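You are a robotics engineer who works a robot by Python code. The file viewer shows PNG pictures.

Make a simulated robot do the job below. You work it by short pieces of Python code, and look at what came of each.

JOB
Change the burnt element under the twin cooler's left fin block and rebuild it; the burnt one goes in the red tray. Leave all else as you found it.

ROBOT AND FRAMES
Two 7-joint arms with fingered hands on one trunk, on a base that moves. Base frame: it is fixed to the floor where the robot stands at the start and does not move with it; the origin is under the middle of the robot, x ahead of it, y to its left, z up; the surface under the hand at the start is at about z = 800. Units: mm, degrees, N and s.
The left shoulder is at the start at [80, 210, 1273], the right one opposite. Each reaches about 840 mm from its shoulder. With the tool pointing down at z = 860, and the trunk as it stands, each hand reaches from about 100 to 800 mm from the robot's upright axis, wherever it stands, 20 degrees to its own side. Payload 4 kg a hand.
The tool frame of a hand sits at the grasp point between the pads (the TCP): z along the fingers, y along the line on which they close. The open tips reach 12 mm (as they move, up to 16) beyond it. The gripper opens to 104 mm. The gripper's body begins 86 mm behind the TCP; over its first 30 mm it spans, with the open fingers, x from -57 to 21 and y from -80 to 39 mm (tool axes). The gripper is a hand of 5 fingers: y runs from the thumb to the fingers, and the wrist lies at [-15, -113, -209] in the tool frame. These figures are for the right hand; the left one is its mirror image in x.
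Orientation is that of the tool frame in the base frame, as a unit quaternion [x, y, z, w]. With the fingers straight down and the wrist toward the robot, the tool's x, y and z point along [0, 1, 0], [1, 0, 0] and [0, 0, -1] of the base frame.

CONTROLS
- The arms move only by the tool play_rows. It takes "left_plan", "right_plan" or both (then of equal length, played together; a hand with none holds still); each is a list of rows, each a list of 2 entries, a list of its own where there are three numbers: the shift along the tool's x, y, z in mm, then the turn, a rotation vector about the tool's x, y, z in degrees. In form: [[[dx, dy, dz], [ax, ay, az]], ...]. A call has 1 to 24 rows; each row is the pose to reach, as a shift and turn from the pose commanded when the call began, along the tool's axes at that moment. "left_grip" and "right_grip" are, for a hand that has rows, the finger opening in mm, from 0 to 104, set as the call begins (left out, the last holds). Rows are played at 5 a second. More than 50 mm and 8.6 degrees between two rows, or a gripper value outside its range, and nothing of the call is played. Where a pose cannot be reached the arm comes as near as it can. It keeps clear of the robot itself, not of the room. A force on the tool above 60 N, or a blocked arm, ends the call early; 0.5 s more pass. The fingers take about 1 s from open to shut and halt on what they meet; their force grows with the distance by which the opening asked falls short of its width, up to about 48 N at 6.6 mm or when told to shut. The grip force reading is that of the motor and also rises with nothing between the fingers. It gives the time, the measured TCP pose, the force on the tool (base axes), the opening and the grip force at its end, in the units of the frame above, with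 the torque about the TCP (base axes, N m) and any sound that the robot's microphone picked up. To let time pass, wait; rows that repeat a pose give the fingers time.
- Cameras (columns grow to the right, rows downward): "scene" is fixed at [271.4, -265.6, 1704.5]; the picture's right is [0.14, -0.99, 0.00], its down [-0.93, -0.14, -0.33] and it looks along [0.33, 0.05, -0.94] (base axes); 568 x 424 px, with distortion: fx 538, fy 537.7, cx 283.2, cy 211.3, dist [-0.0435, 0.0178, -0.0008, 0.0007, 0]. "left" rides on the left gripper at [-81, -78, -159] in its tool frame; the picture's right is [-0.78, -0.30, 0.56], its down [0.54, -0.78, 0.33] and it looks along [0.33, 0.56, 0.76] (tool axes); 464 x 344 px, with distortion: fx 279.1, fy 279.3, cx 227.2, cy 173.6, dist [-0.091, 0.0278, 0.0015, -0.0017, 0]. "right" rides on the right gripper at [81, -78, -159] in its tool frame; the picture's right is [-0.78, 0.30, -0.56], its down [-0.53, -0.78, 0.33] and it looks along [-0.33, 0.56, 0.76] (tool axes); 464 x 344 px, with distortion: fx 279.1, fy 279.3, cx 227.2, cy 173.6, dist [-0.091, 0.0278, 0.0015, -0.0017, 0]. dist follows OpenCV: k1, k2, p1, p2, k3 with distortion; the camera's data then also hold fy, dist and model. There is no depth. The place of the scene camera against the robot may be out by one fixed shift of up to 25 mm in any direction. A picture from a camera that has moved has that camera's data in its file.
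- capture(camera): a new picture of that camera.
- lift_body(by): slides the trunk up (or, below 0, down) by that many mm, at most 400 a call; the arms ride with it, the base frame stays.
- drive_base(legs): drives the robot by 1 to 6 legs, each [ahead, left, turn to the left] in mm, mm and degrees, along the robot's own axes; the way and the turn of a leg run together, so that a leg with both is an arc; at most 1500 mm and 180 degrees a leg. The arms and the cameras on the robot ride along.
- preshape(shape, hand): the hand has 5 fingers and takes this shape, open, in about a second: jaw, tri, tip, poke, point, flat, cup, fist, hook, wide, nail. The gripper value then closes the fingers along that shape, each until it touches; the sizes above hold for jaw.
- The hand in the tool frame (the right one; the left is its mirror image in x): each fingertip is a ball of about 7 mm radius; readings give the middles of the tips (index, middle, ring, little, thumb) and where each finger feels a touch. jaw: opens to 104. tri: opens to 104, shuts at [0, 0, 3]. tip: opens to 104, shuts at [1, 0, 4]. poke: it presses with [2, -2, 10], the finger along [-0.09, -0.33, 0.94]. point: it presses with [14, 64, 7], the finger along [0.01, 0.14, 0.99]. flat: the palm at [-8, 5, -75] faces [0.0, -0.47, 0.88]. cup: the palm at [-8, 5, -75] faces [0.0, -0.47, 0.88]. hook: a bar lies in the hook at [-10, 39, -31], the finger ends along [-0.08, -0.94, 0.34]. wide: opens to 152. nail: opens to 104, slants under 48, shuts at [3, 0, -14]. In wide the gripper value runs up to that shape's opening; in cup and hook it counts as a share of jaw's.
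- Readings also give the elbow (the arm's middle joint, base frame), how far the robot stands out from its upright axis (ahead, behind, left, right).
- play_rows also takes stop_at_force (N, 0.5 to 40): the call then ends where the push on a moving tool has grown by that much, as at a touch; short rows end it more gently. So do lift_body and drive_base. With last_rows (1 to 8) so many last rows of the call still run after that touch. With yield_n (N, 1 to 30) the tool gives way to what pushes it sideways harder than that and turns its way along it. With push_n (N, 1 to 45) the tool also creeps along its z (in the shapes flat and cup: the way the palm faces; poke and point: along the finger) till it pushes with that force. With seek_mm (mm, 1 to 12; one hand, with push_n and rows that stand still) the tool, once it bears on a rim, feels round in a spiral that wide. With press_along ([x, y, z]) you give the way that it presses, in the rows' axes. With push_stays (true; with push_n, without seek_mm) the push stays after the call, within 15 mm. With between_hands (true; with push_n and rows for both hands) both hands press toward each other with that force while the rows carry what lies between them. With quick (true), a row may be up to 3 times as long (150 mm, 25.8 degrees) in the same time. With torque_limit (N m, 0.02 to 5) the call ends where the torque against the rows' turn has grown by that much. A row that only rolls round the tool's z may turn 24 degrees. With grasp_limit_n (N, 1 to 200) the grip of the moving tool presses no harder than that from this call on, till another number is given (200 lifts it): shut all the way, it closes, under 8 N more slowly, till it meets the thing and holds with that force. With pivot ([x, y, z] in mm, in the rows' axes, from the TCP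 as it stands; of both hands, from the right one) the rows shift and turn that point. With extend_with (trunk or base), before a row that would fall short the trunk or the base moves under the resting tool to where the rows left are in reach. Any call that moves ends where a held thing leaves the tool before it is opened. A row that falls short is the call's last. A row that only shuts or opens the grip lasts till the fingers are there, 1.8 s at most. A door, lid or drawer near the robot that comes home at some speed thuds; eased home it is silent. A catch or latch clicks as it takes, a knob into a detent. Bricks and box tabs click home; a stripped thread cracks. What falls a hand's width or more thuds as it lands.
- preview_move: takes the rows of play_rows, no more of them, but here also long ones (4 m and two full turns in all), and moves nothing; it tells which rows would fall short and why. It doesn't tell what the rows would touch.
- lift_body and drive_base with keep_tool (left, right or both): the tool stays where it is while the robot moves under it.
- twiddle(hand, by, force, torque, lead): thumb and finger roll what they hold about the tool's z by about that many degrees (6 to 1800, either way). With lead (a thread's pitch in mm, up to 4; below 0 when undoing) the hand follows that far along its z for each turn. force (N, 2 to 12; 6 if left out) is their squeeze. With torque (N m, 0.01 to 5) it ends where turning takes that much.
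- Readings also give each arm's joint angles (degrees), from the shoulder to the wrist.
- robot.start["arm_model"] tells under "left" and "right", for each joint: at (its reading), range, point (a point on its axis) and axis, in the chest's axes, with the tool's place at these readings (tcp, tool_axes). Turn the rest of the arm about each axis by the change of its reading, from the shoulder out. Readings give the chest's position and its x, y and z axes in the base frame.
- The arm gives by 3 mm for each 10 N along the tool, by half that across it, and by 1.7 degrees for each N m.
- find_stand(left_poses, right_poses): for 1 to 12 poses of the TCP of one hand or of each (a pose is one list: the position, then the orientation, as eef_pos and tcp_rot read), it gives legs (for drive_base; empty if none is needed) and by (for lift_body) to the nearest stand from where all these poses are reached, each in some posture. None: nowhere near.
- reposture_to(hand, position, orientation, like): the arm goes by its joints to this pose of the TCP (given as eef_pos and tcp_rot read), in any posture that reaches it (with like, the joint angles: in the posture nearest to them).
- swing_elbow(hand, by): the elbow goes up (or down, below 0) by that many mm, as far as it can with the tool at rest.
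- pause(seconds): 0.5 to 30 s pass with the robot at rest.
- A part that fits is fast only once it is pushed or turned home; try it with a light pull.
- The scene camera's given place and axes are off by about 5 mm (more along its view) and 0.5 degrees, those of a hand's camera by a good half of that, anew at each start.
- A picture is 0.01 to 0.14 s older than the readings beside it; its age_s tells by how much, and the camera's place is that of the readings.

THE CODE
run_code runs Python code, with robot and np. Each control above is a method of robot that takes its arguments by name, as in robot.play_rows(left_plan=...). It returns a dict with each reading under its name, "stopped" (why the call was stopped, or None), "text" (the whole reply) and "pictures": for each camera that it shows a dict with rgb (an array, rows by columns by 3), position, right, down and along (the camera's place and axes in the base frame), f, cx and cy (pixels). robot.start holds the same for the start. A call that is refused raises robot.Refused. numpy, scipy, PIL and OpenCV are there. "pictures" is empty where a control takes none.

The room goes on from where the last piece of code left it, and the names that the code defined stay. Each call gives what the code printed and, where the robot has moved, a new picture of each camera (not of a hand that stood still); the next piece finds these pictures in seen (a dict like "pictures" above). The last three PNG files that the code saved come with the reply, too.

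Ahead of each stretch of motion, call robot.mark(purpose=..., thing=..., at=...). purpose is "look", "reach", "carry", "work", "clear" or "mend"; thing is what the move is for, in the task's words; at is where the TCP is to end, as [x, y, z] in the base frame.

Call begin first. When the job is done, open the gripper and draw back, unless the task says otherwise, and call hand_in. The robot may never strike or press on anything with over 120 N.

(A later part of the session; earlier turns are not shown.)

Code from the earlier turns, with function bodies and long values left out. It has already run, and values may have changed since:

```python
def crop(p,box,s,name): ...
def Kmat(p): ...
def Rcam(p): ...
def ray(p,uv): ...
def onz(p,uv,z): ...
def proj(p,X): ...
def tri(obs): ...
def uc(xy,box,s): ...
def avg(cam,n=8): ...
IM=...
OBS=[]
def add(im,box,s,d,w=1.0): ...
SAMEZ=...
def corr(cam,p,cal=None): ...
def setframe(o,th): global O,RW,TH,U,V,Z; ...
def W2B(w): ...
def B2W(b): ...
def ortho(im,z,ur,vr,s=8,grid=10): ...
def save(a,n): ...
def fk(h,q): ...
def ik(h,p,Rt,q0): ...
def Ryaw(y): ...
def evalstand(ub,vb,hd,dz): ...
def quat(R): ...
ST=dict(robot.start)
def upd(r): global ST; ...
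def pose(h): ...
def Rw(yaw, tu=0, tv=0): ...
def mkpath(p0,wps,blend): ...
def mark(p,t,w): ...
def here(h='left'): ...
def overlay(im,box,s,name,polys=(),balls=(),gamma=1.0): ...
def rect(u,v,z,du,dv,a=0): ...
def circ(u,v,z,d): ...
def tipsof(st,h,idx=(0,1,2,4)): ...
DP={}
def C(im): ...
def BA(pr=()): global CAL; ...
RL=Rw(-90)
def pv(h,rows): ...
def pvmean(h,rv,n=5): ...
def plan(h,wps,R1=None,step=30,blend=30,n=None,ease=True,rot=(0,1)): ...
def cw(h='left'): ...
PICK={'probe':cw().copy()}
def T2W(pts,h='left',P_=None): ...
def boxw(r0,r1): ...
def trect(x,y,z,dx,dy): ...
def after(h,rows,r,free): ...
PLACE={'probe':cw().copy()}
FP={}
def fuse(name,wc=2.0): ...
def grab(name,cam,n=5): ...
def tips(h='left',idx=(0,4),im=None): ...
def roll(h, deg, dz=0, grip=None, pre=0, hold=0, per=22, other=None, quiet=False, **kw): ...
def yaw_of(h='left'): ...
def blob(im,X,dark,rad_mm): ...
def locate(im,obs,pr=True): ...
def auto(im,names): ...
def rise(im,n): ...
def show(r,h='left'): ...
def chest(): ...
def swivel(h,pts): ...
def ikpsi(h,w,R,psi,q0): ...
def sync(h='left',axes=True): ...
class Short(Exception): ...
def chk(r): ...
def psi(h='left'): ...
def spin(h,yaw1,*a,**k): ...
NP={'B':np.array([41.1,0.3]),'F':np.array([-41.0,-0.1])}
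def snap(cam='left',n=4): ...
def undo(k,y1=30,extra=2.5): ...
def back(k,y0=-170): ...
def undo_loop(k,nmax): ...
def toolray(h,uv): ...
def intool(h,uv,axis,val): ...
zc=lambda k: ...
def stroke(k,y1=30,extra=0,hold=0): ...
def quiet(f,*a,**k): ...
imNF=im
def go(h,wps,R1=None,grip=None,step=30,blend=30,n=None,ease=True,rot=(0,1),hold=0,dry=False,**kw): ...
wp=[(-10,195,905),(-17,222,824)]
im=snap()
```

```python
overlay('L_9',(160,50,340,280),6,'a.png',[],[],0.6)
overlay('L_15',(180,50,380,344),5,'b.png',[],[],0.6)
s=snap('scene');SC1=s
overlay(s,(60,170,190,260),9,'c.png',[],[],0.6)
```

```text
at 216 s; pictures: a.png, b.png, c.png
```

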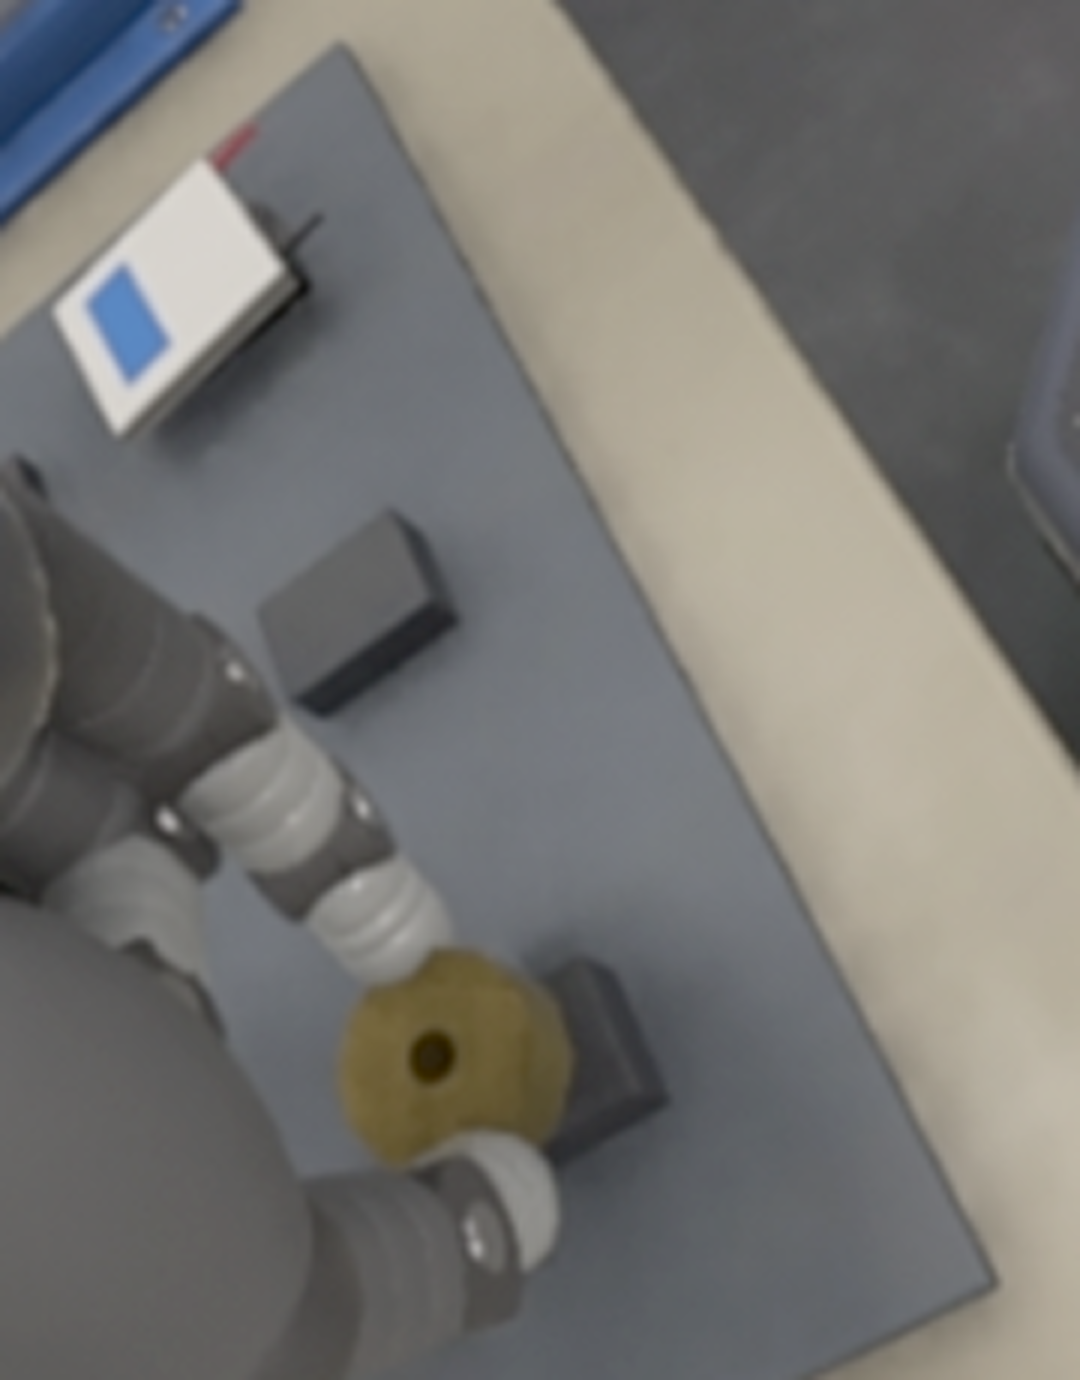

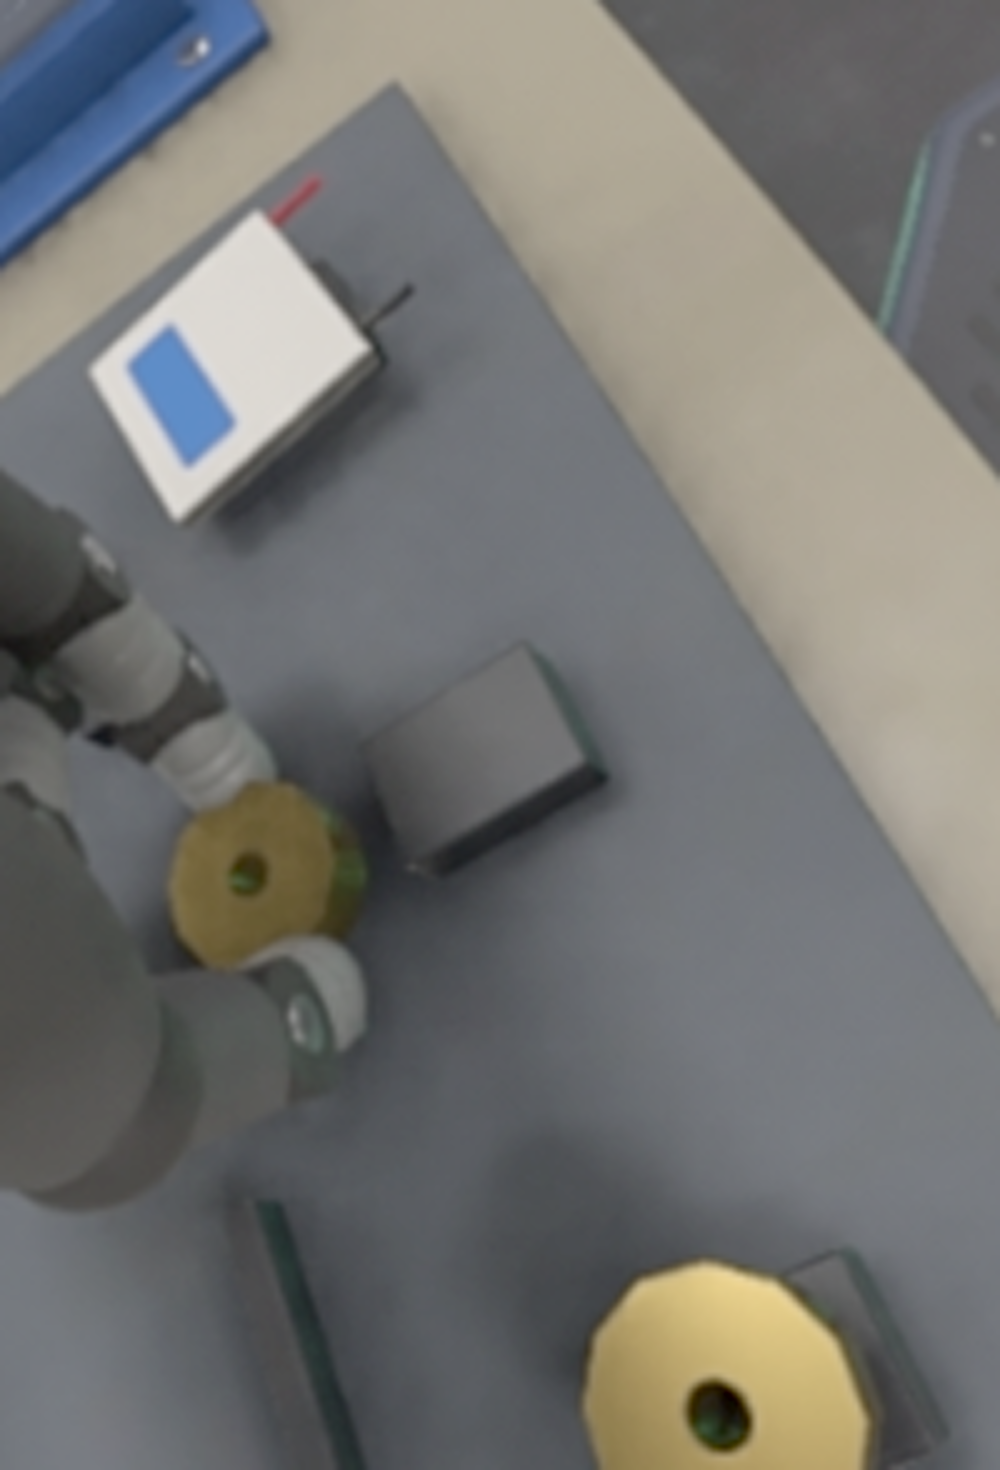

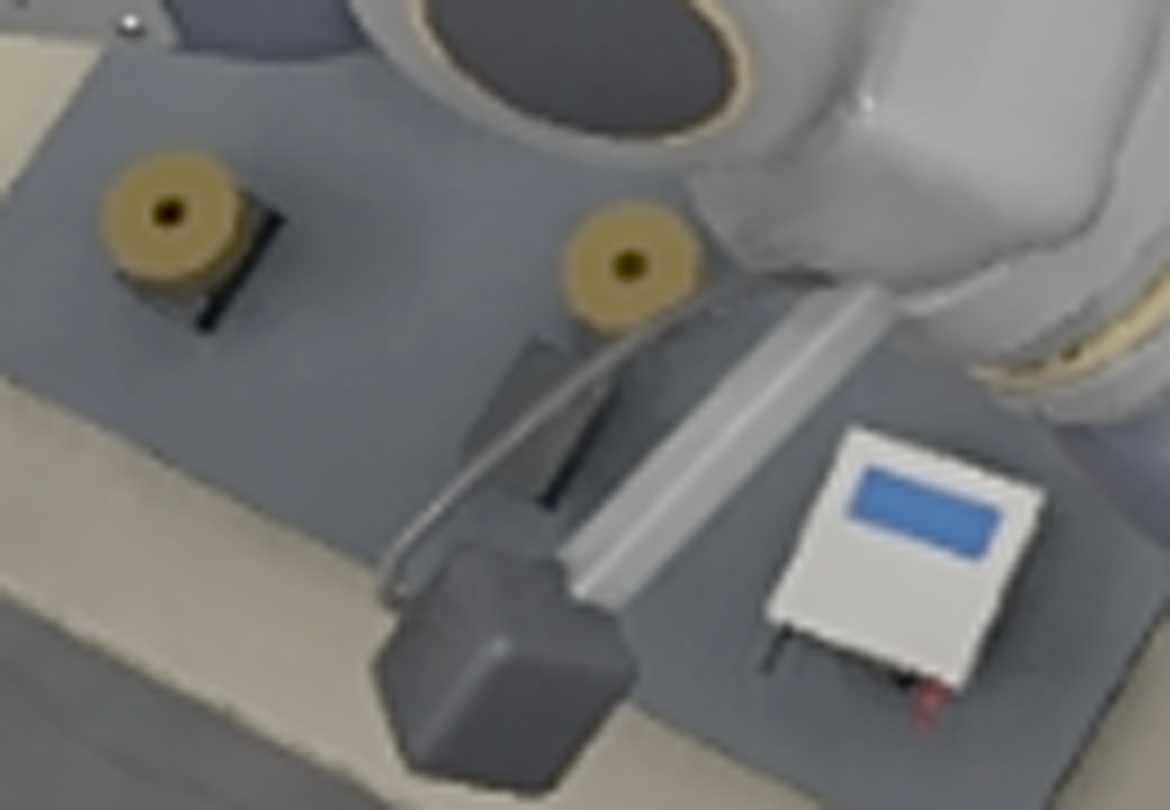

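```python
add('L_9',(160,50),6,dict(matFR=(340,43),matFL=(996,1279),eBR=(52,310),eFR=(204,158),eFL=(286,268),eBL=(118,434),elab=(126,323),scrFL=(171,17),p2BR=(258,611),p2FR=(391,510),p2FL=(434,599),p2BL=(295,700)))
add('L_15',(180,50),5,dict(matFR=(396,82),eBR=(88,373),eFR=(259,210),eFL=(373,347),eBL=(177,522),elab=(180,394),scrFL=(193,51),p2BR=(359,745),p2FR=(522,644),p2FL=(589,760),p2BL=(412,866),nBp=(718,1414)))
add(SC1,(60,170),9,dict(nBp=(170,212)))
SAMEZ.append(['p2BR','p2FR','p2FL','p2BL'])
OBS[:]=[o for o in OBS if not(o[0]=='S0' and o[1] in('hole1','hole2'))]
BA(['nutFL','nutBL','nutFR','nutBR','greenL','hole1','matFR','matFL','eFL','eFR','eBR','eBL','scrFL','orange','p2BR','p2FR','p2FL','p2BL','nBp']);print({k:v.round(2) for k,v in DP.items() if k in('L_9','L_15')})
print(B2W(onz(C(SC1),uc((630,265),(60,170),9),815)))
```

```text
scene [ -5.62 -13.5   12.4   -0.1   -0.23   0.3 ]
left [ 1.97  0.26  2.32  0.16 -0.04 -0.07]
right [-0.35 -0.35  1.54  0.35 -0.2  -0.04]
nutFL [-40.9  -0.1 903.3] [0.3 0.3 0.6]
nutBL [ 41.2   0.3 903.3] [0.3 0.3 0.6]
nutFR [-40.5 -76.1 903.3] [0.3 0.3 0.6]
nutBR [ 41.5 -75.7 903.4] [0.3 0.3 0.6]
greenL [ -0.3  -0.1 897.9] [0.4 0.4 0.7]
hole1 [146.3 -47.8 815.6] [0.4 0.4 0.8]
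matFR [-89.5  96.6 803.2] [0.3 0.3 0.7]
matFL [-91.4 345.4 803.1] [0.5 0.5 0.7]
eFL [-66.4 158.2 818.8] [0.3 0.3 0.7]
eFR [-60.3 118.6 818.8] [0.3 0.3 0.7]
eBR [-20.4 124.2 819. ] [0.3 0.3 0.7]
eBL [-26.4 163.9 818.9] [0.3 0.3 0.7]
scrFL [-60.1  53.6 806.4] [0.3 0.3 0.7]
orange [-47.8 -36.9 834.9] [0.4 0.4 0.8]
p2BR [-37.3 210.2 811.6] [0.4 0.8 1. ]
p2FR [-64.3 210.3 811.6] [0.3 0.7 1. ]
p2FL [-65.2 229.4 811.6] [0.4 0.7 1. ]
p2BL [-37.9 229.6 811.6] [0.4 0.7 1. ]
nBp [-51.9 300.5 829.8] [0.6 0.4 1.4]
rms 0.28575584267512705 [('LB', 'orange', array([0.3, 0.8]))]
{'L_15': array([ 0.24, -0.64, -0.01, -0.06, -0.02,  0.01]), 'L_9': array([-0.  ,  0.04,  0.01, -0.01, -0.04, -0.04])}
[-17.35760523 221.62075636 815.        ]
at 216 s; pictures: none, as the robot has not moved
```

```python
sync('left')
r=go('left',[(*NP['F'],888.5)],RL,grip=26,step=10)
im=snap();auto(im,['scrFL','scrBL','nutFR','scrFR'])
overlay(im,(170,130,350,300),6,'a.png',[circ(*NP['F'],891.5,14),circ(*NP['F'],862,14),circ(*NP['F'],901,5)],tips(),0.7)
```

```text
sync left [-41.33  -0.04 918.  ] yaw -90.04 tilt [0. 0.] vs tracked [-0.33  0.06  0.  ] vs meas [1.17 0.91 0.5 ]
left W [-41.9  -1.1 887.7] yaw -89.9 tilt [-0.3 -0.1] F [ 0.5  0.1 -0.4]  T [ 0.03  0.02 -0.02] gap 25.0 gf 0.0 t 217.3
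   meas-cmd [-0.92 -0.97 -0.8 ] [-0.06  0.34  0.12] cmd [-41.   -0.1 888.5]
2 features
L_18 located TCP [-41.83  -0.18 889.04] shift [-0.58  0.37  0.67] res [ 0.3  0.1 -0.2 -0.1]
at 217 s; pictures: scene, left, a.png
```

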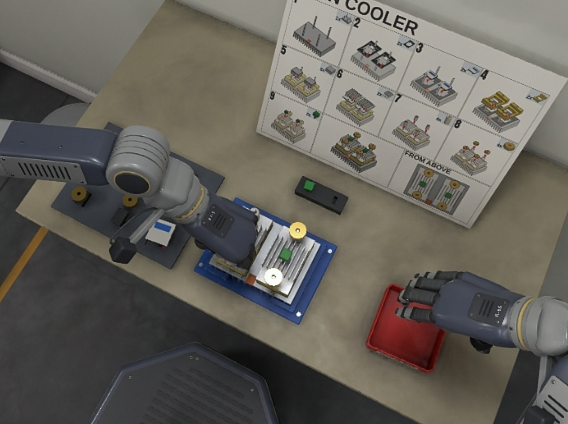

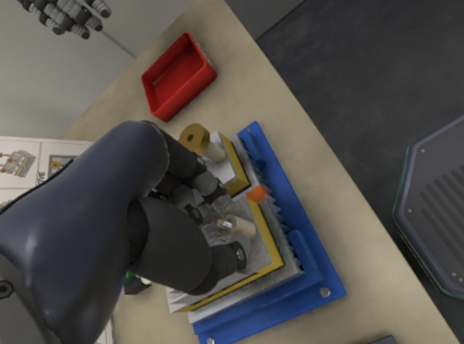

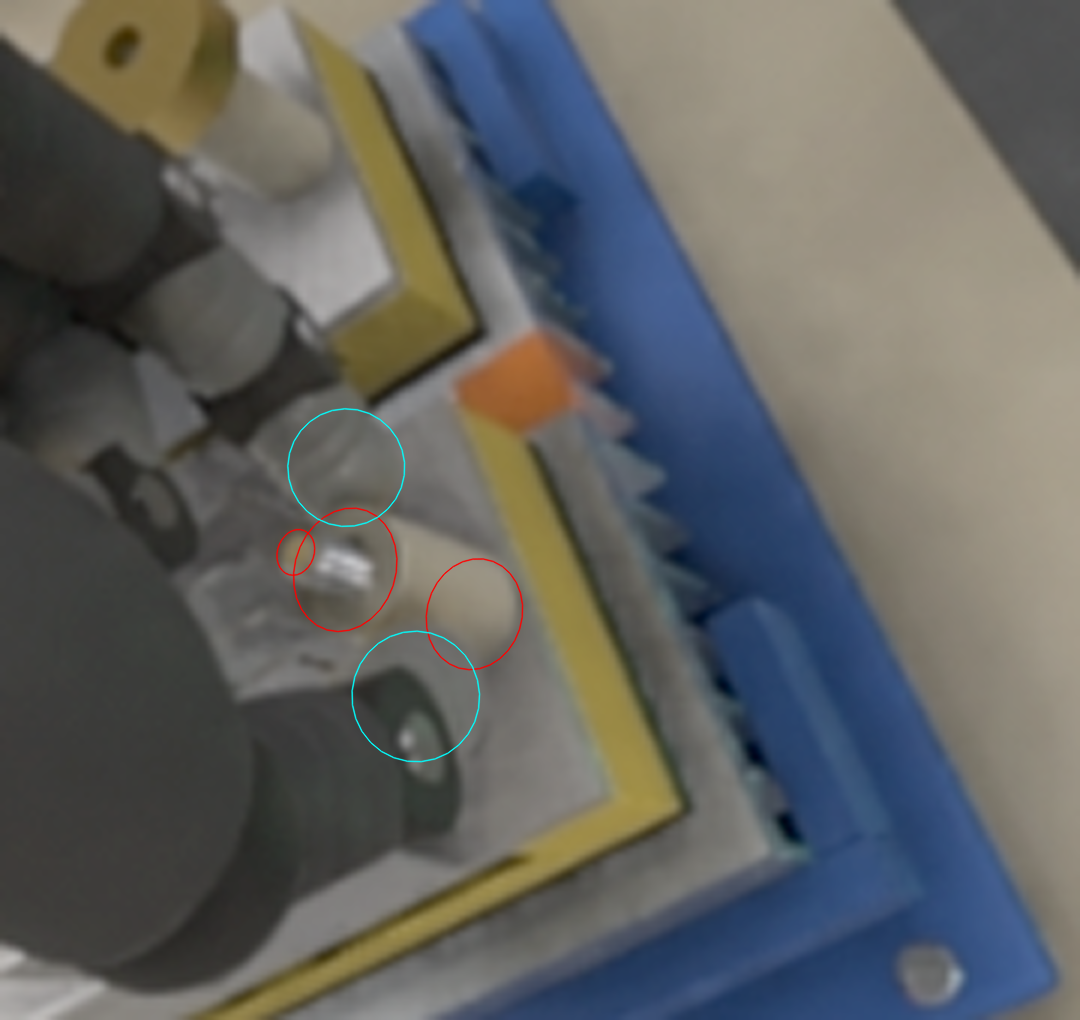

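```python
r=go('left',[(-40.4,-0.1,888.5)],grip=0,n=1,hold=1,grasp_limit_n=4);print(ST['left_fingertips'])
PICK['slF']=cw().copy();imSF0=snap()
mark('carry','front sleeve to the mat',(-78,258,832))
r=go('left',[(-40.4,-0.1,940)],step=12);print(ST['left_fingertips'])
imSF1=snap();auto(imSF1,['scrFL','scrBL','nutFR','scrFR'])
save(np.hstack([overlay(k,(195,185,295,275),7,None,[circ(*NP['F'],901,5),circ(*NP['F'],862,5)],[],0.6) for k in(imSF0,imSF1)]),'a.png')
```

```text
left W [-40.8  -0.1 888.7] yaw -90.0 tilt [-0.2 -0. ] F [1.  0.  0.2]  T [ 0.02  0.01 -0.03] gap 10.4 gf 4.3 t 218.8
   | left_touch: [[1.1, 6.2, 3.9], -, -, -, [-1.1, -7.8, 2.7]]
   meas-cmd [-0.39  0.05  0.2 ] [-0.04  0.23  0.01] cmd [-40.4  -0.1 888.5]
[[-1.3, 11.2, 4.7], [7.8, -4.7, -53.1], [25.1, -6.9, -60.7], [35.5, -6.7, -66.2], [-0.5, -13.0, 2.6]]
left W [-39.9  -0.8 939. ] yaw -90.0 tilt [-0.2  0.1] F [-0.   0.1 -0.2]  T [ 0.03 -0.02 -0.02] gap 10.7 gf 4.1 t 220.3
   | left_touch: [[0.7, 5.9, 3.7], -, -, -, [-1.2, -8.2, 2.5]]
   meas-cmd [ 0.5  -0.71 -1.  ] [0.08 0.24 0.01] cmd [-40.4  -0.1 940. ]
[[-1.3, 11.2, 4.7], [8.2, -4.3, -54.9], [24.9, -5.9, -62.4], [35.9, -5.6, -68.2], [-0.5, -13.0, 2.6]]
3 features
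L_20 located TCP [-40.9   -0.31 940.39] shift [-0.65 -0.03  0.69] res [ 0.1  0.1 -0.   0.1 -0.1 -0.3]
at 220 s; pictures: scene, left, a.png
```

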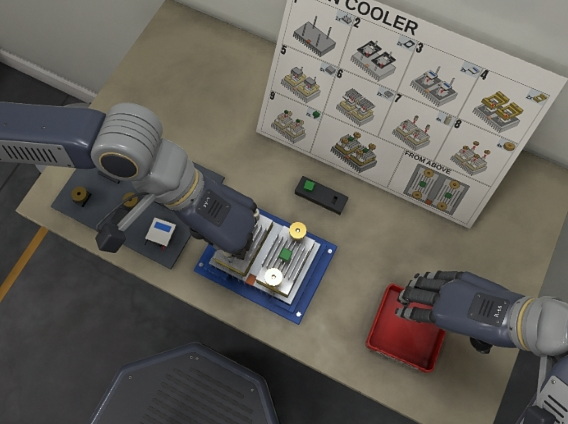

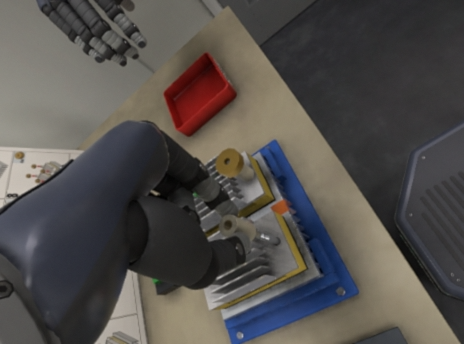

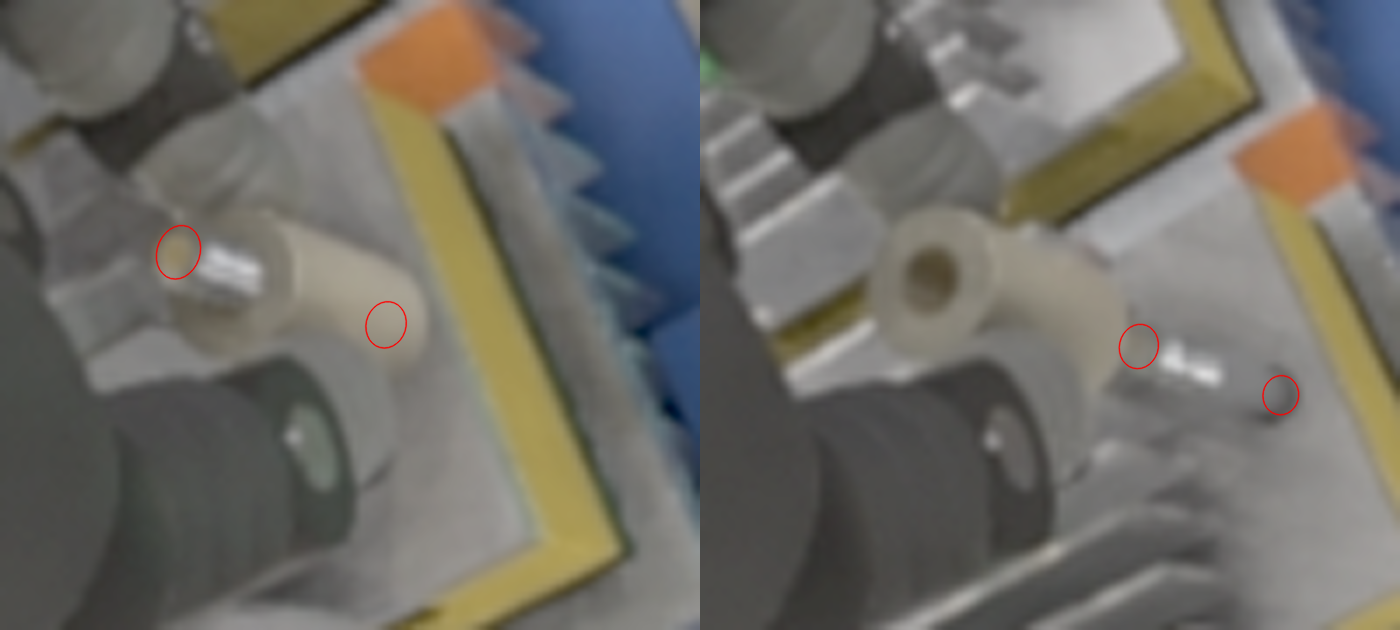

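```python
r=go('left',[(-74,240,925),(-78,258,842)],RL,blend=55);psi()
r=go('left',[(-78,258,827)],step=2.5,ease=False,stop_at_force=2)
im=snap()
overlay(im,(170,130,350,320),6,'a.png',[circ(-78,258,803.2,14),circ(-78,258,833,14)],[],0.6)
```

```text
left W [-77.7 258.  841.2] yaw -90.0 tilt [-0.2 -0. ] F [-0.4 -0.3 -0.6]  T [-0.    0.04  0.01] gap 9.9 gf 4.7 t 224.3
   | left_touch: [[1.3, 6.6, 3.8], -, -, -, [0.4, -7.8, 2.8]]
   meas-cmd [ 0.26 -0.02 -0.8 ] [-0.04  0.23  0.01] cmd [-78. 258. 842.]
   psi 78 [86.8, 66.2, -102.3, 102.6, 100.4, -73.8, -77.7] elbow [-340.  490. 1073.] chest z 1189.8
left W [-79.1 257.1 828.3] yaw -90.0 tilt [-0.2 -0. ] F [-0.1  0.1  2.3]  T [-0.   -0.02 -0.01] gap 8.8 gf 3.8 t 226.5
   | left_touch: [[0.8, 6.0, 3.6], -, -, -, [0.8, -7.5, 3.0]]
   | stopped in row 7 (left hand): the force on the tool changed by as much as was asked; the commanded pose now lies on the row's line, as far along as the tool got
   meas-cmd [-1.13 -0.91 -0.  ] [-0.04  0.23  0.01] cmd [-78.  258.  828.3]
at 226 s; pictures: scene, left, a.png
```

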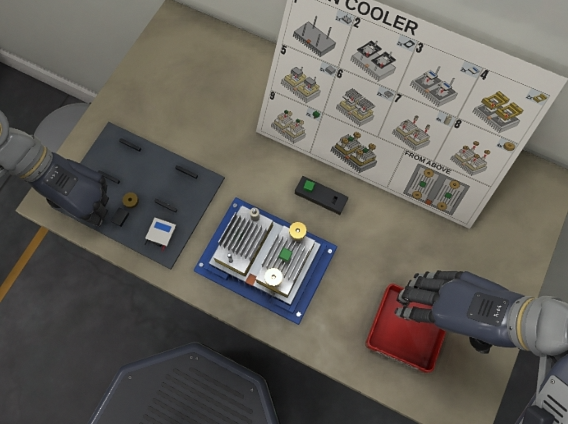

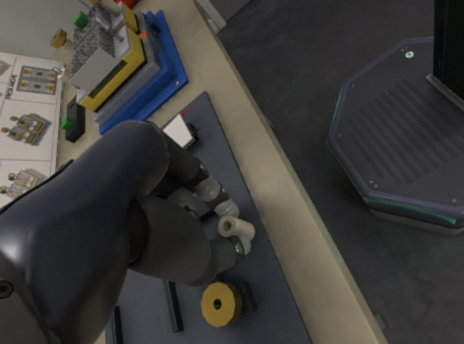

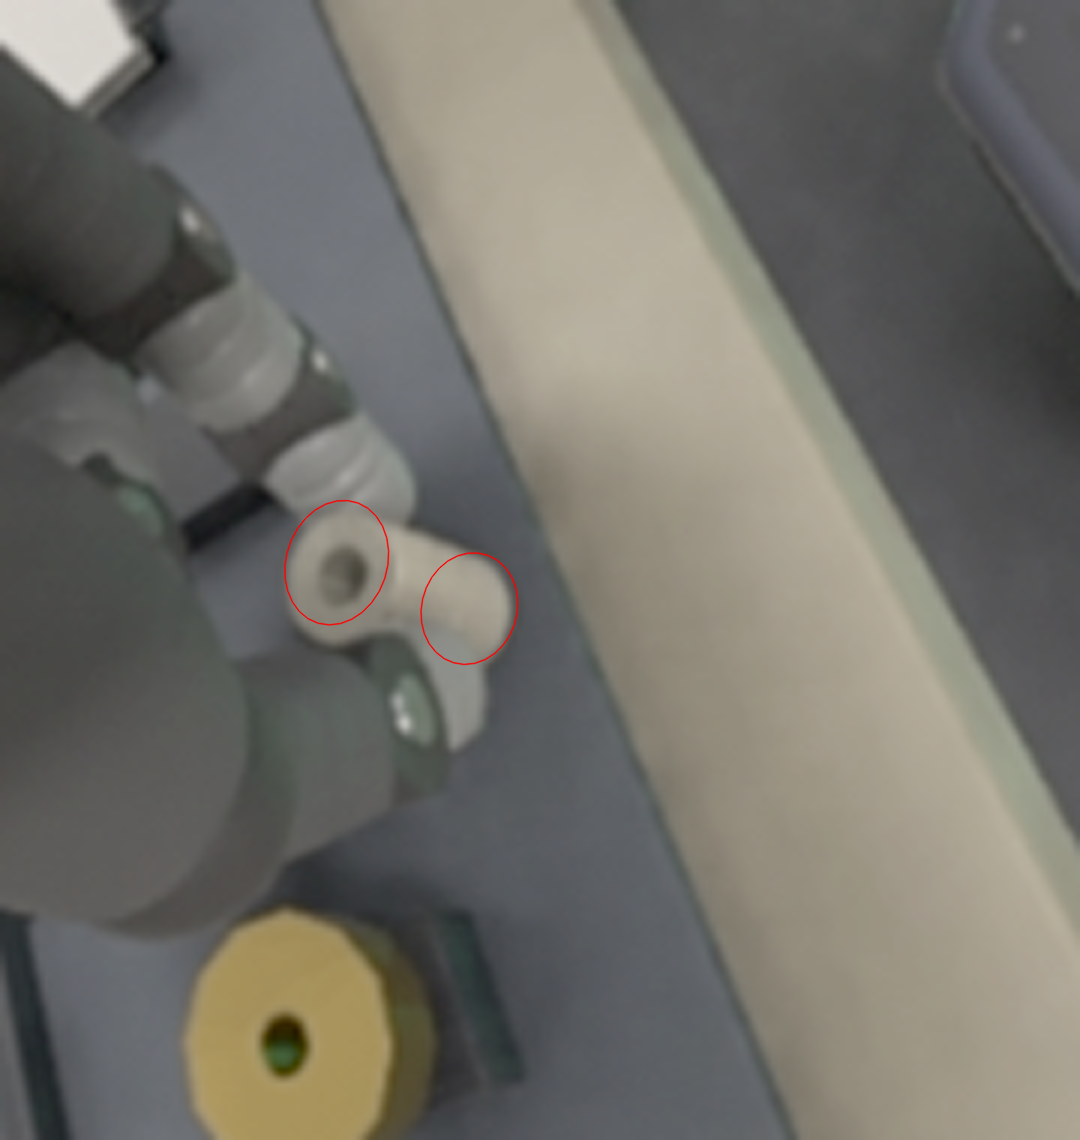

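```python
PLACE['slF']=cw().copy()
mark('clear','front sleeve',cw()+[0,0,25])
r=go('left',[cw()+[0,0,0.6]],grip=26,n=1)
mark('reach','back sleeve',(*NP['B'],888.5))
r=go('left',[(-78,258,915),(38,25,940),(41.5,0.3,918)],RL,blend=[40,20]);psi()
im=snap();auto(im,['scrFL','scrBL','nutFR','nutBR'])
overlay(im,(170,130,400,300),5,'a.png',[circ(*NP['B'],891.5,14),circ(*NP['B'],862,14),circ(*NP['B'],901,5),circ(*NP['F'],901,5),circ(*NP['F'],862,5)],tips(),0.7)
s=snap('scene');overlay(s,(60,170,190,260),6,'c.png',[],[],0.6)
```

```text
left W [-78.6 258.2 829.2] yaw -90.0 tilt [-0.2 -0. ] F [ 0.3 -0.4  0.3]  T [-0.01 -0.01 -0.01] gap 28.0 gf 0.0 t 228.0
   meas-cmd [-0.57  0.23  0.3 ] [-0.04  0.23  0.01] cmd [-78.  258.  828.9]
left W [ 41.4   1.3 918. ] yaw -89.9 tilt [-0.2 -0. ] F [0.1 0.  0.1]  T [ 0.04  0.01 -0.02] gap 28.1 gf 0.1 t 232.4
   meas-cmd [-0.11  1.    0.  ] [-0.04  0.23  0.12] cmd [ 41.5   0.3 918. ]
   psi 79 [30.2, 76.6, -88.4, 87.8, 98.8, -60.6, -38.7] elbow [ -90.  377. 1120.] chest z 1189.7
4 features
L_22 located TCP [ 41.26   0.65 919.51] shift [-0.42  0.35  1.26] res [-0.   0.1  0.1  0.2  0.  -0.3 -0.1 -0.1]
at 232 s; pictures: scene, left, a.png, c.png
```

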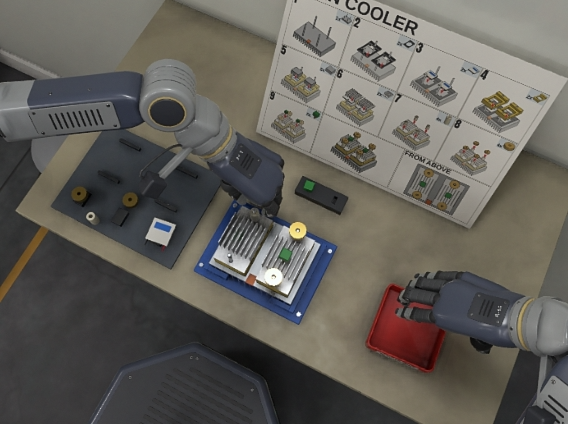

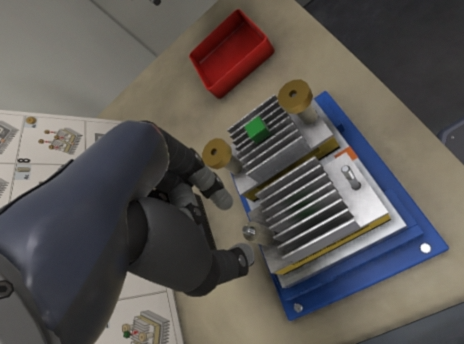

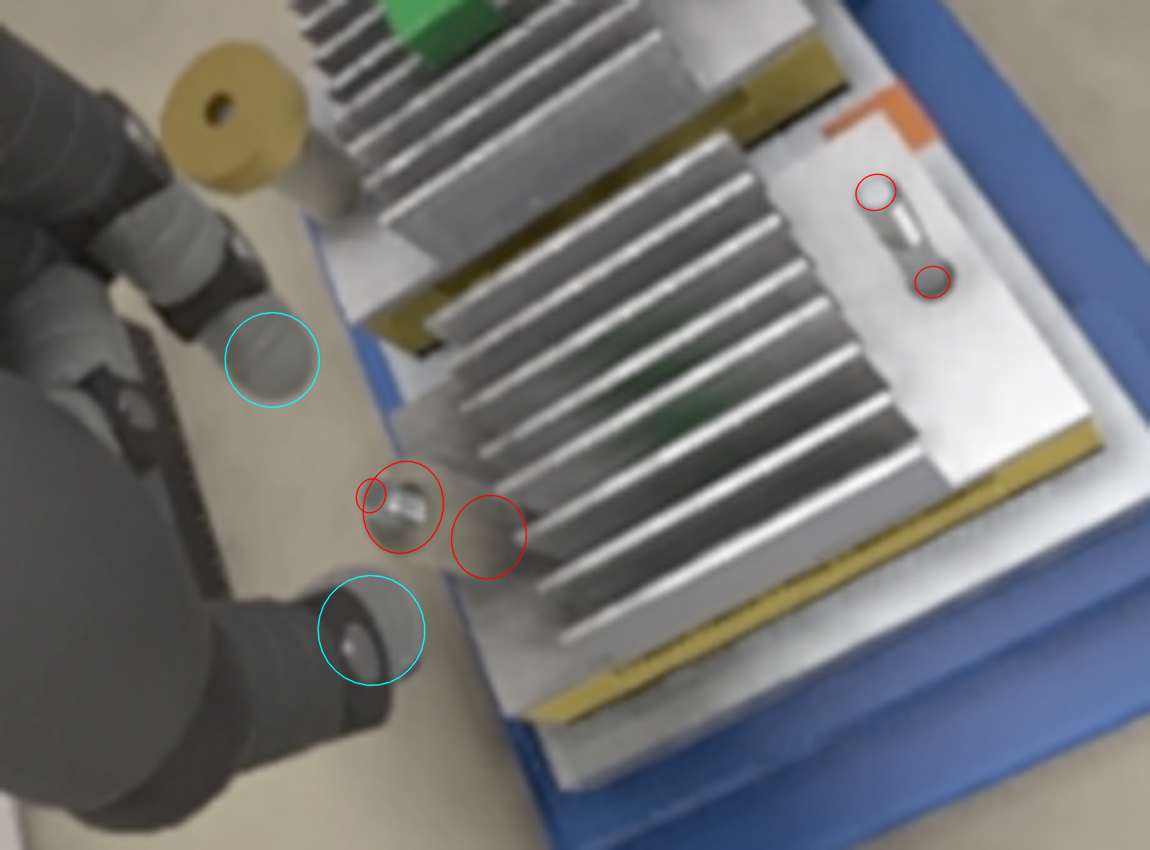

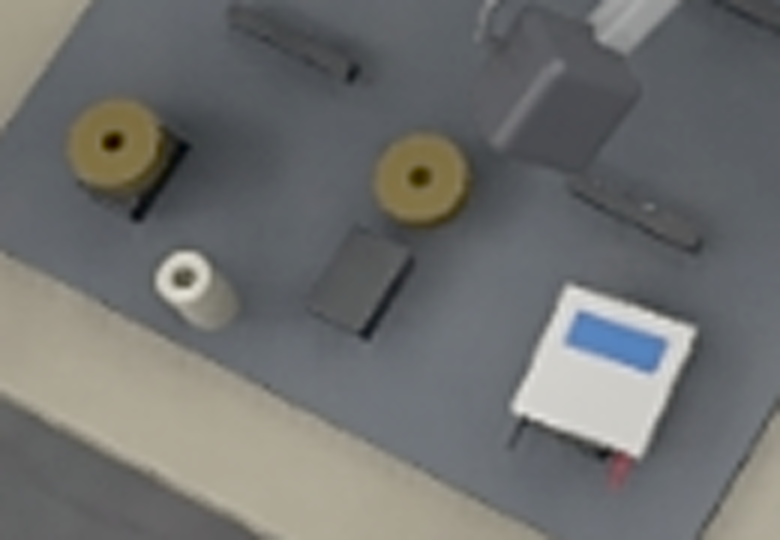

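```python
r=go('left',[(41.5,0.1,888.3)],RL,grip=26,step=10)
r=go('left',[cw()],grip=0,n=1,hold=1,grasp_limit_n=4)
PICK['slB']=cw().copy();imSB0=snap()
mark('carry','back sleeve to the mat',(78,222,829))
r=go('left',[(41.5,0.1,938)],step=12)
imSB1=snap()
save(np.hstack([overlay(k,(195,185,295,275),7,None,[circ(*NP['B'],901,5)],[],0.6) for k in(imSB0,imSB1)]),'a.png')
assert 6<ST['left_finger_gap']<14
r=go('left',[(76,205,925),(78,222,840)],RL,blend=55);psi()
r=go('left',[(78,222,826.5)],step=2.5,ease=False,stop_at_force=2)
im=snap()
overlay(im,(170,130,350,320),6,'b.png',[circ(78,222,803.2,14),circ(78,222,833,14)],[],0.6)
```

```text
left W [ 41.4   1.  888.3] yaw -89.9 tilt [-0.2  0.1] F [-0.5 -0.2  1. ]  T [-0.04  0.01  0.  ] gap 28.1 gf 0.1 t 233.8
   meas-cmd [-0.1   0.88  0.  ] [0.08 0.24 0.12] cmd [ 41.5   0.1 888.3]
left W [ 41.7   1.  888.6] yaw -89.9 tilt [-0.2 -0. ] F [0.7 1.5 1.2] Fm [0.3 0.2 0. ] T [-0.01 -0.01 -0.02] gap 8.0 gf 3.1 t 235.4
   | left_touch: [[-2.6, 8.7, 3.5], -, -, -, [-1.9, -5.9, 3.4]]
   meas-cmd [0.21 0.88 0.3 ] [-0.04  0.23  0.12] cmd [ 41.5   0.1 888.3]
left W [ 40.9   1.3 938.2] yaw -89.9 tilt [-0.3 -0.1] F [-0.2  0.2 -0.7]  T [0.01 0.   0.02] gap 6.9 gf 2.7 t 237.1
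   | left_touch: [[-3.1, 9.5, 3.8], -, -, -, [-1.6, -6.5, 3.5]]
   meas-cmd [-0.64  1.23  0.2 ] [-0.06  0.34  0.12] cmd [ 41.5   0.1 938. ]
left W [ 78.4 221.8 840.2] yaw -89.9 tilt [-0.   0.1] F [-0.2 -0.8  0.4]  T [ 0.01  0.   -0.02] gap 6.9 gf 2.6 t 240.8
   | left_touch: [[-2.4, 9.3, 3.9], -, -, -, [-2.4, -5.8, 4.1]]
   meas-cmd [ 0.42 -0.18  0.2 ] [0.11 0.02 0.12] cmd [ 78. 222. 840.]
   psi 75 [53.7, 67.3, -89.0, 71.3, 104.5, -74.0, -79.0] elbow [-188.  448. 1075.] chest z 1191.2
left W [ 77.4 222.5 829.4] yaw -89.9 tilt [-0.   0.1] F [-0.2 -0.4  1. ]  T [ 0.02 -0.    0.04] gap 6.9 gf 3.4 t 242.7
   | left_touch: [[-2.7, 8.4, 3.9], -, -, -, [-3.3, -6.1, 3.9]]
   | stopped in row 6 (left hand): the force on the tool changed by as much as was asked; the commanded pose now lies on the row's line, as far along as the tool got
   meas-cmd [-0.56  0.54 -0.  ] [0.11 0.02 0.12] cmd [ 78.  222.  829.4]
at 243 s; pictures: scene, left, a.png, b.png
```

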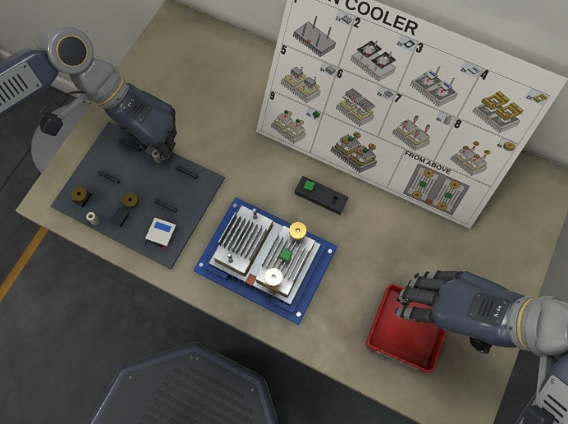

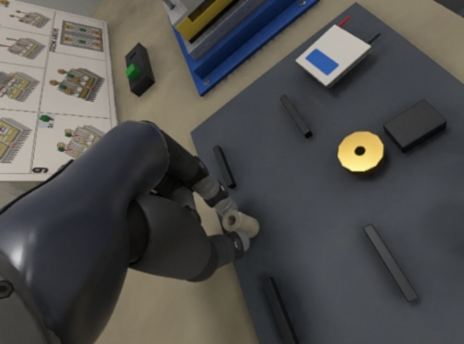

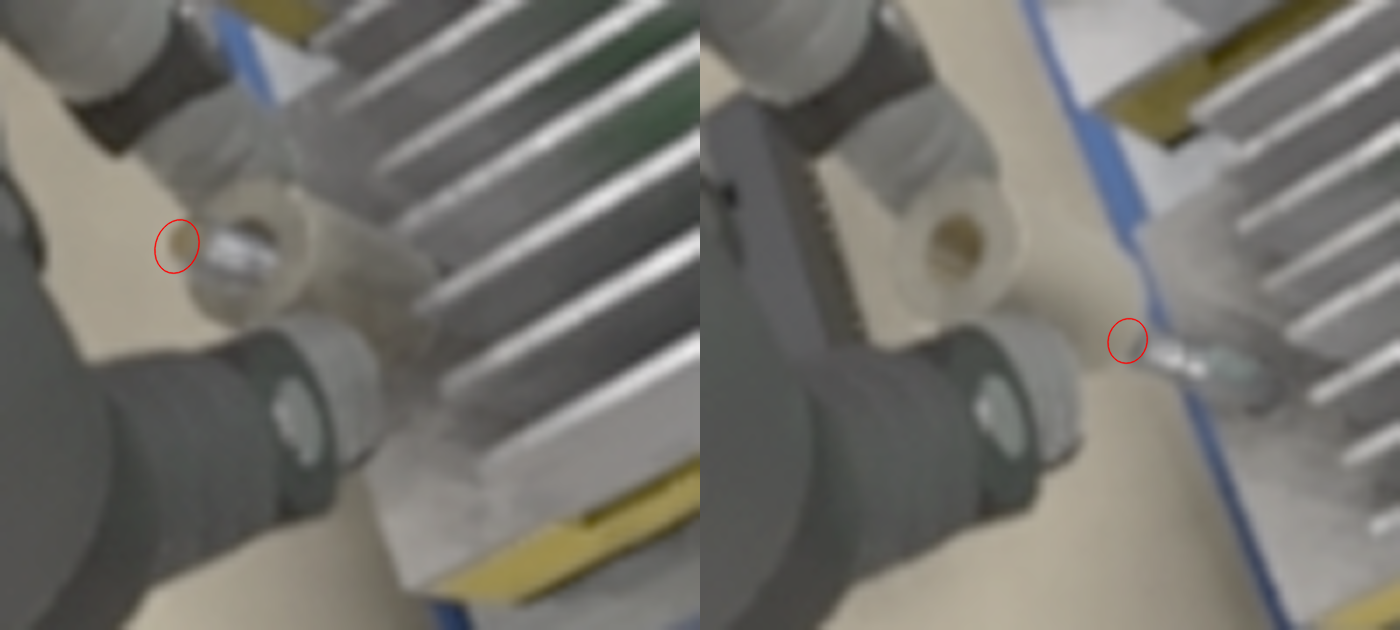

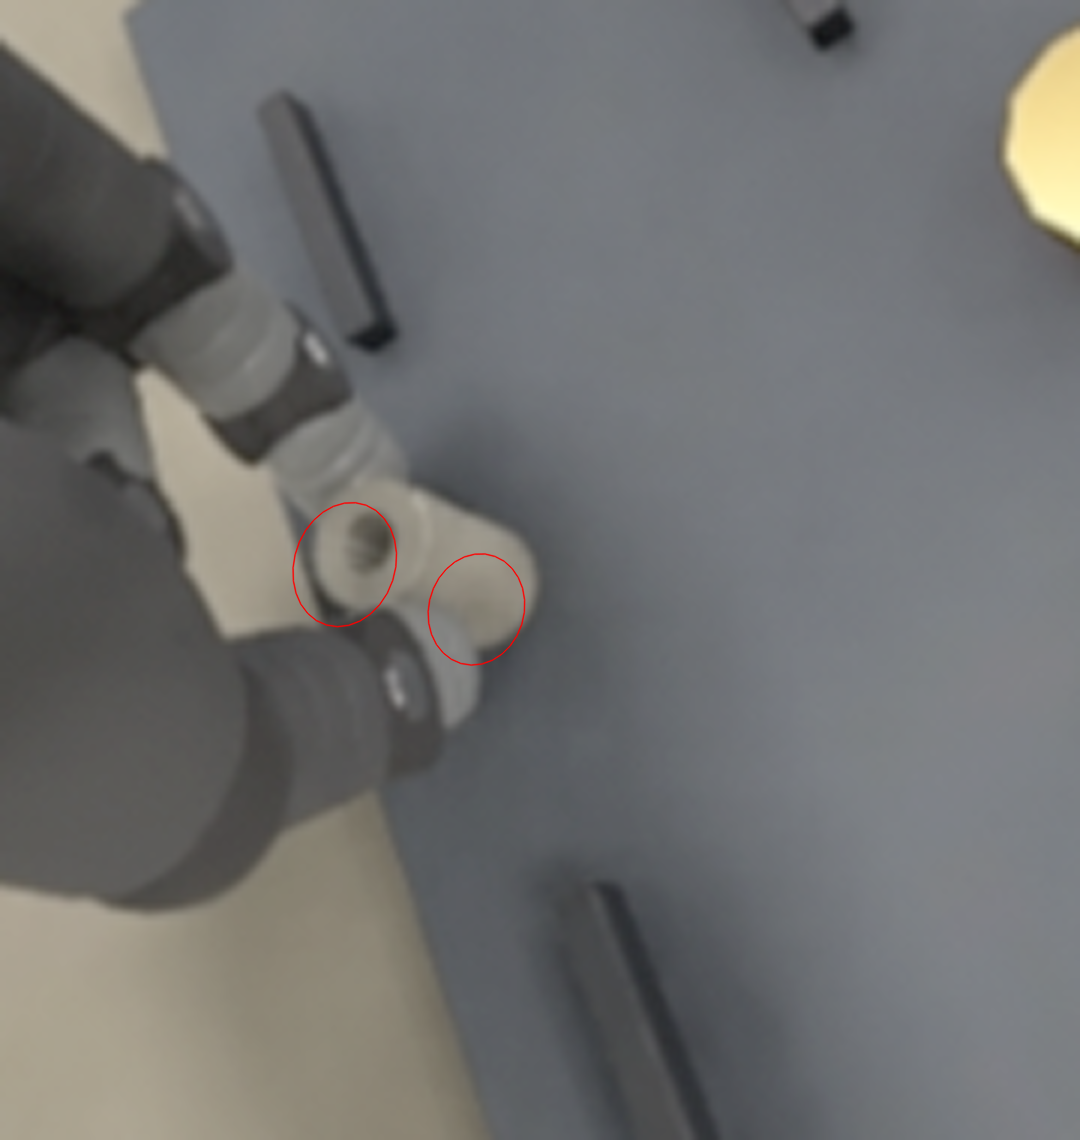

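```python
PLACE['slB']=cw().copy()+[-2.3,-1.2,0]
mark('clear','back sleeve',cw()+[0,0,30])
r=go('left',[cw()+[0,0,0.4]],grip=27,n=1)
for nm,box,s,d in (('open38',(170,130),7,dict(PIP=((178,153),-16),DIP=((320,305),-11),thumbIP=((510,960),-9))),('open7',(170,130),6,dict(PIP=((190,210),-16),DIP=((316,348),-11),thumbIP=((398,685),-9))),('jaw104',(0,0),1,dict(PIP=((196.2,142.6),-20),DIP=((212.4,149.3),-16),thumbIP=((254,298.2),-9)))):
    for k,(q,x) in d.items():
        print(nm,k,[intool('left',uc(q,box,s),0,x+dx).round(0) for dx in(-2,0,2)])
r=go('left',[(78,222,900),(20,40,945),(0,0,935)],RL,grip=62,blend=[35,20]);psi()
mark('reach','left fin block',(0,0,883))
r=upd(robot.preshape(shape='tri',hand='left'));show(r);print(ST['left_fingertips'])
im=snap();auto(im,['scrFL','scrBL','nutFR','nutBR'])
overlay(im,(130,110,400,340),4,'a.png',[rect(0,0,887,56,55)],tips(idx=(0,1,4)),0.7)
```

```text
left W [ 77.4 222.5 829.5] yaw -89.9 tilt [-0.   0.1] F [ 0.4 -0.3  0.7]  T [0.01 0.   0.  ] gap 26.1 gf 0.1 t 244.3
   meas-cmd [-0.56  0.54 -0.3 ] [0.11 0.02 0.12] cmd [ 78.  222.  829.8]
open38 PIP [array([-18.,  29., -47.]), array([-16.,  32., -43.]), array([-14.,  36., -40.])]
open38 DIP [array([-13.,  27., -21.]), array([-11.,  30., -17.]), array([ -9.,  33., -13.])]
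open38 thumbIP [array([-11., -37., -24.]), array([ -9., -36., -20.]), array([ -7., -35., -16.])]
open7 PIP [array([-18.,  20., -45.]), array([-16.,  23., -41.]), array([-14.,  26., -37.])]
open7 DIP [array([-13.,  16., -19.]), array([-11.,  19., -14.]), array([ -9.,  22., -10.])]
open7 thumbIP [array([-11., -23., -22.]), array([ -9., -22., -18.]), array([ -7., -20., -14.])]
jaw104 PIP [array([-22.,  32., -49.]), array([-20.,  35., -46.]), array([-18.,  39., -42.])]
jaw104 DIP [array([-18.,  44., -23.]), array([-16.,  47., -19.]), array([-14.,  51., -15.])]
jaw104 thumbIP [array([-11., -54., -23.]), array([ -9., -53., -19.]), array([ -7., -52., -15.])]
left W [  1.9  -0.7 934. ] yaw -89.9 tilt [-0.   0.1] F [-0.3  0.3  0.2]  T [-0.04 -0.   -0.03] gap 60.4 gf 0.0 t 247.6
   meas-cmd [ 1.87 -0.75 -1.  ] [0.11 0.02 0.12] cmd [  0.  -0. 935.]
   psi 79 [33.3, 77.0, -88.3, 97.9, 94.9, -60.6, -30.5] elbow [-100.  389. 1120.] chest z 1191.1
left W [  1.6  -0.9 934.5] yaw -89.9 tilt [-0.   0.1] F [-0.7 -0.   0.3]  T [-0.01  0.03  0.02] gap 94.2 gf 0.0 t 248.5
[[-7.5, 59.5, 2.9], [8.7, 51.9, 3.5], [25.3, -7.1, -55.4], [36.9, -8.2, -61.6], [-0.2, -59.2, 2.5]]
3 features
L_27 located TCP [  0.55  -0.39 935.68] shift [ 0.2  -0.04  1.34] res [ 0.2  0.2 -0.2 -0.1 -0.1 -0.1]
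at 249 s; pictures: scene, left, a.png
```

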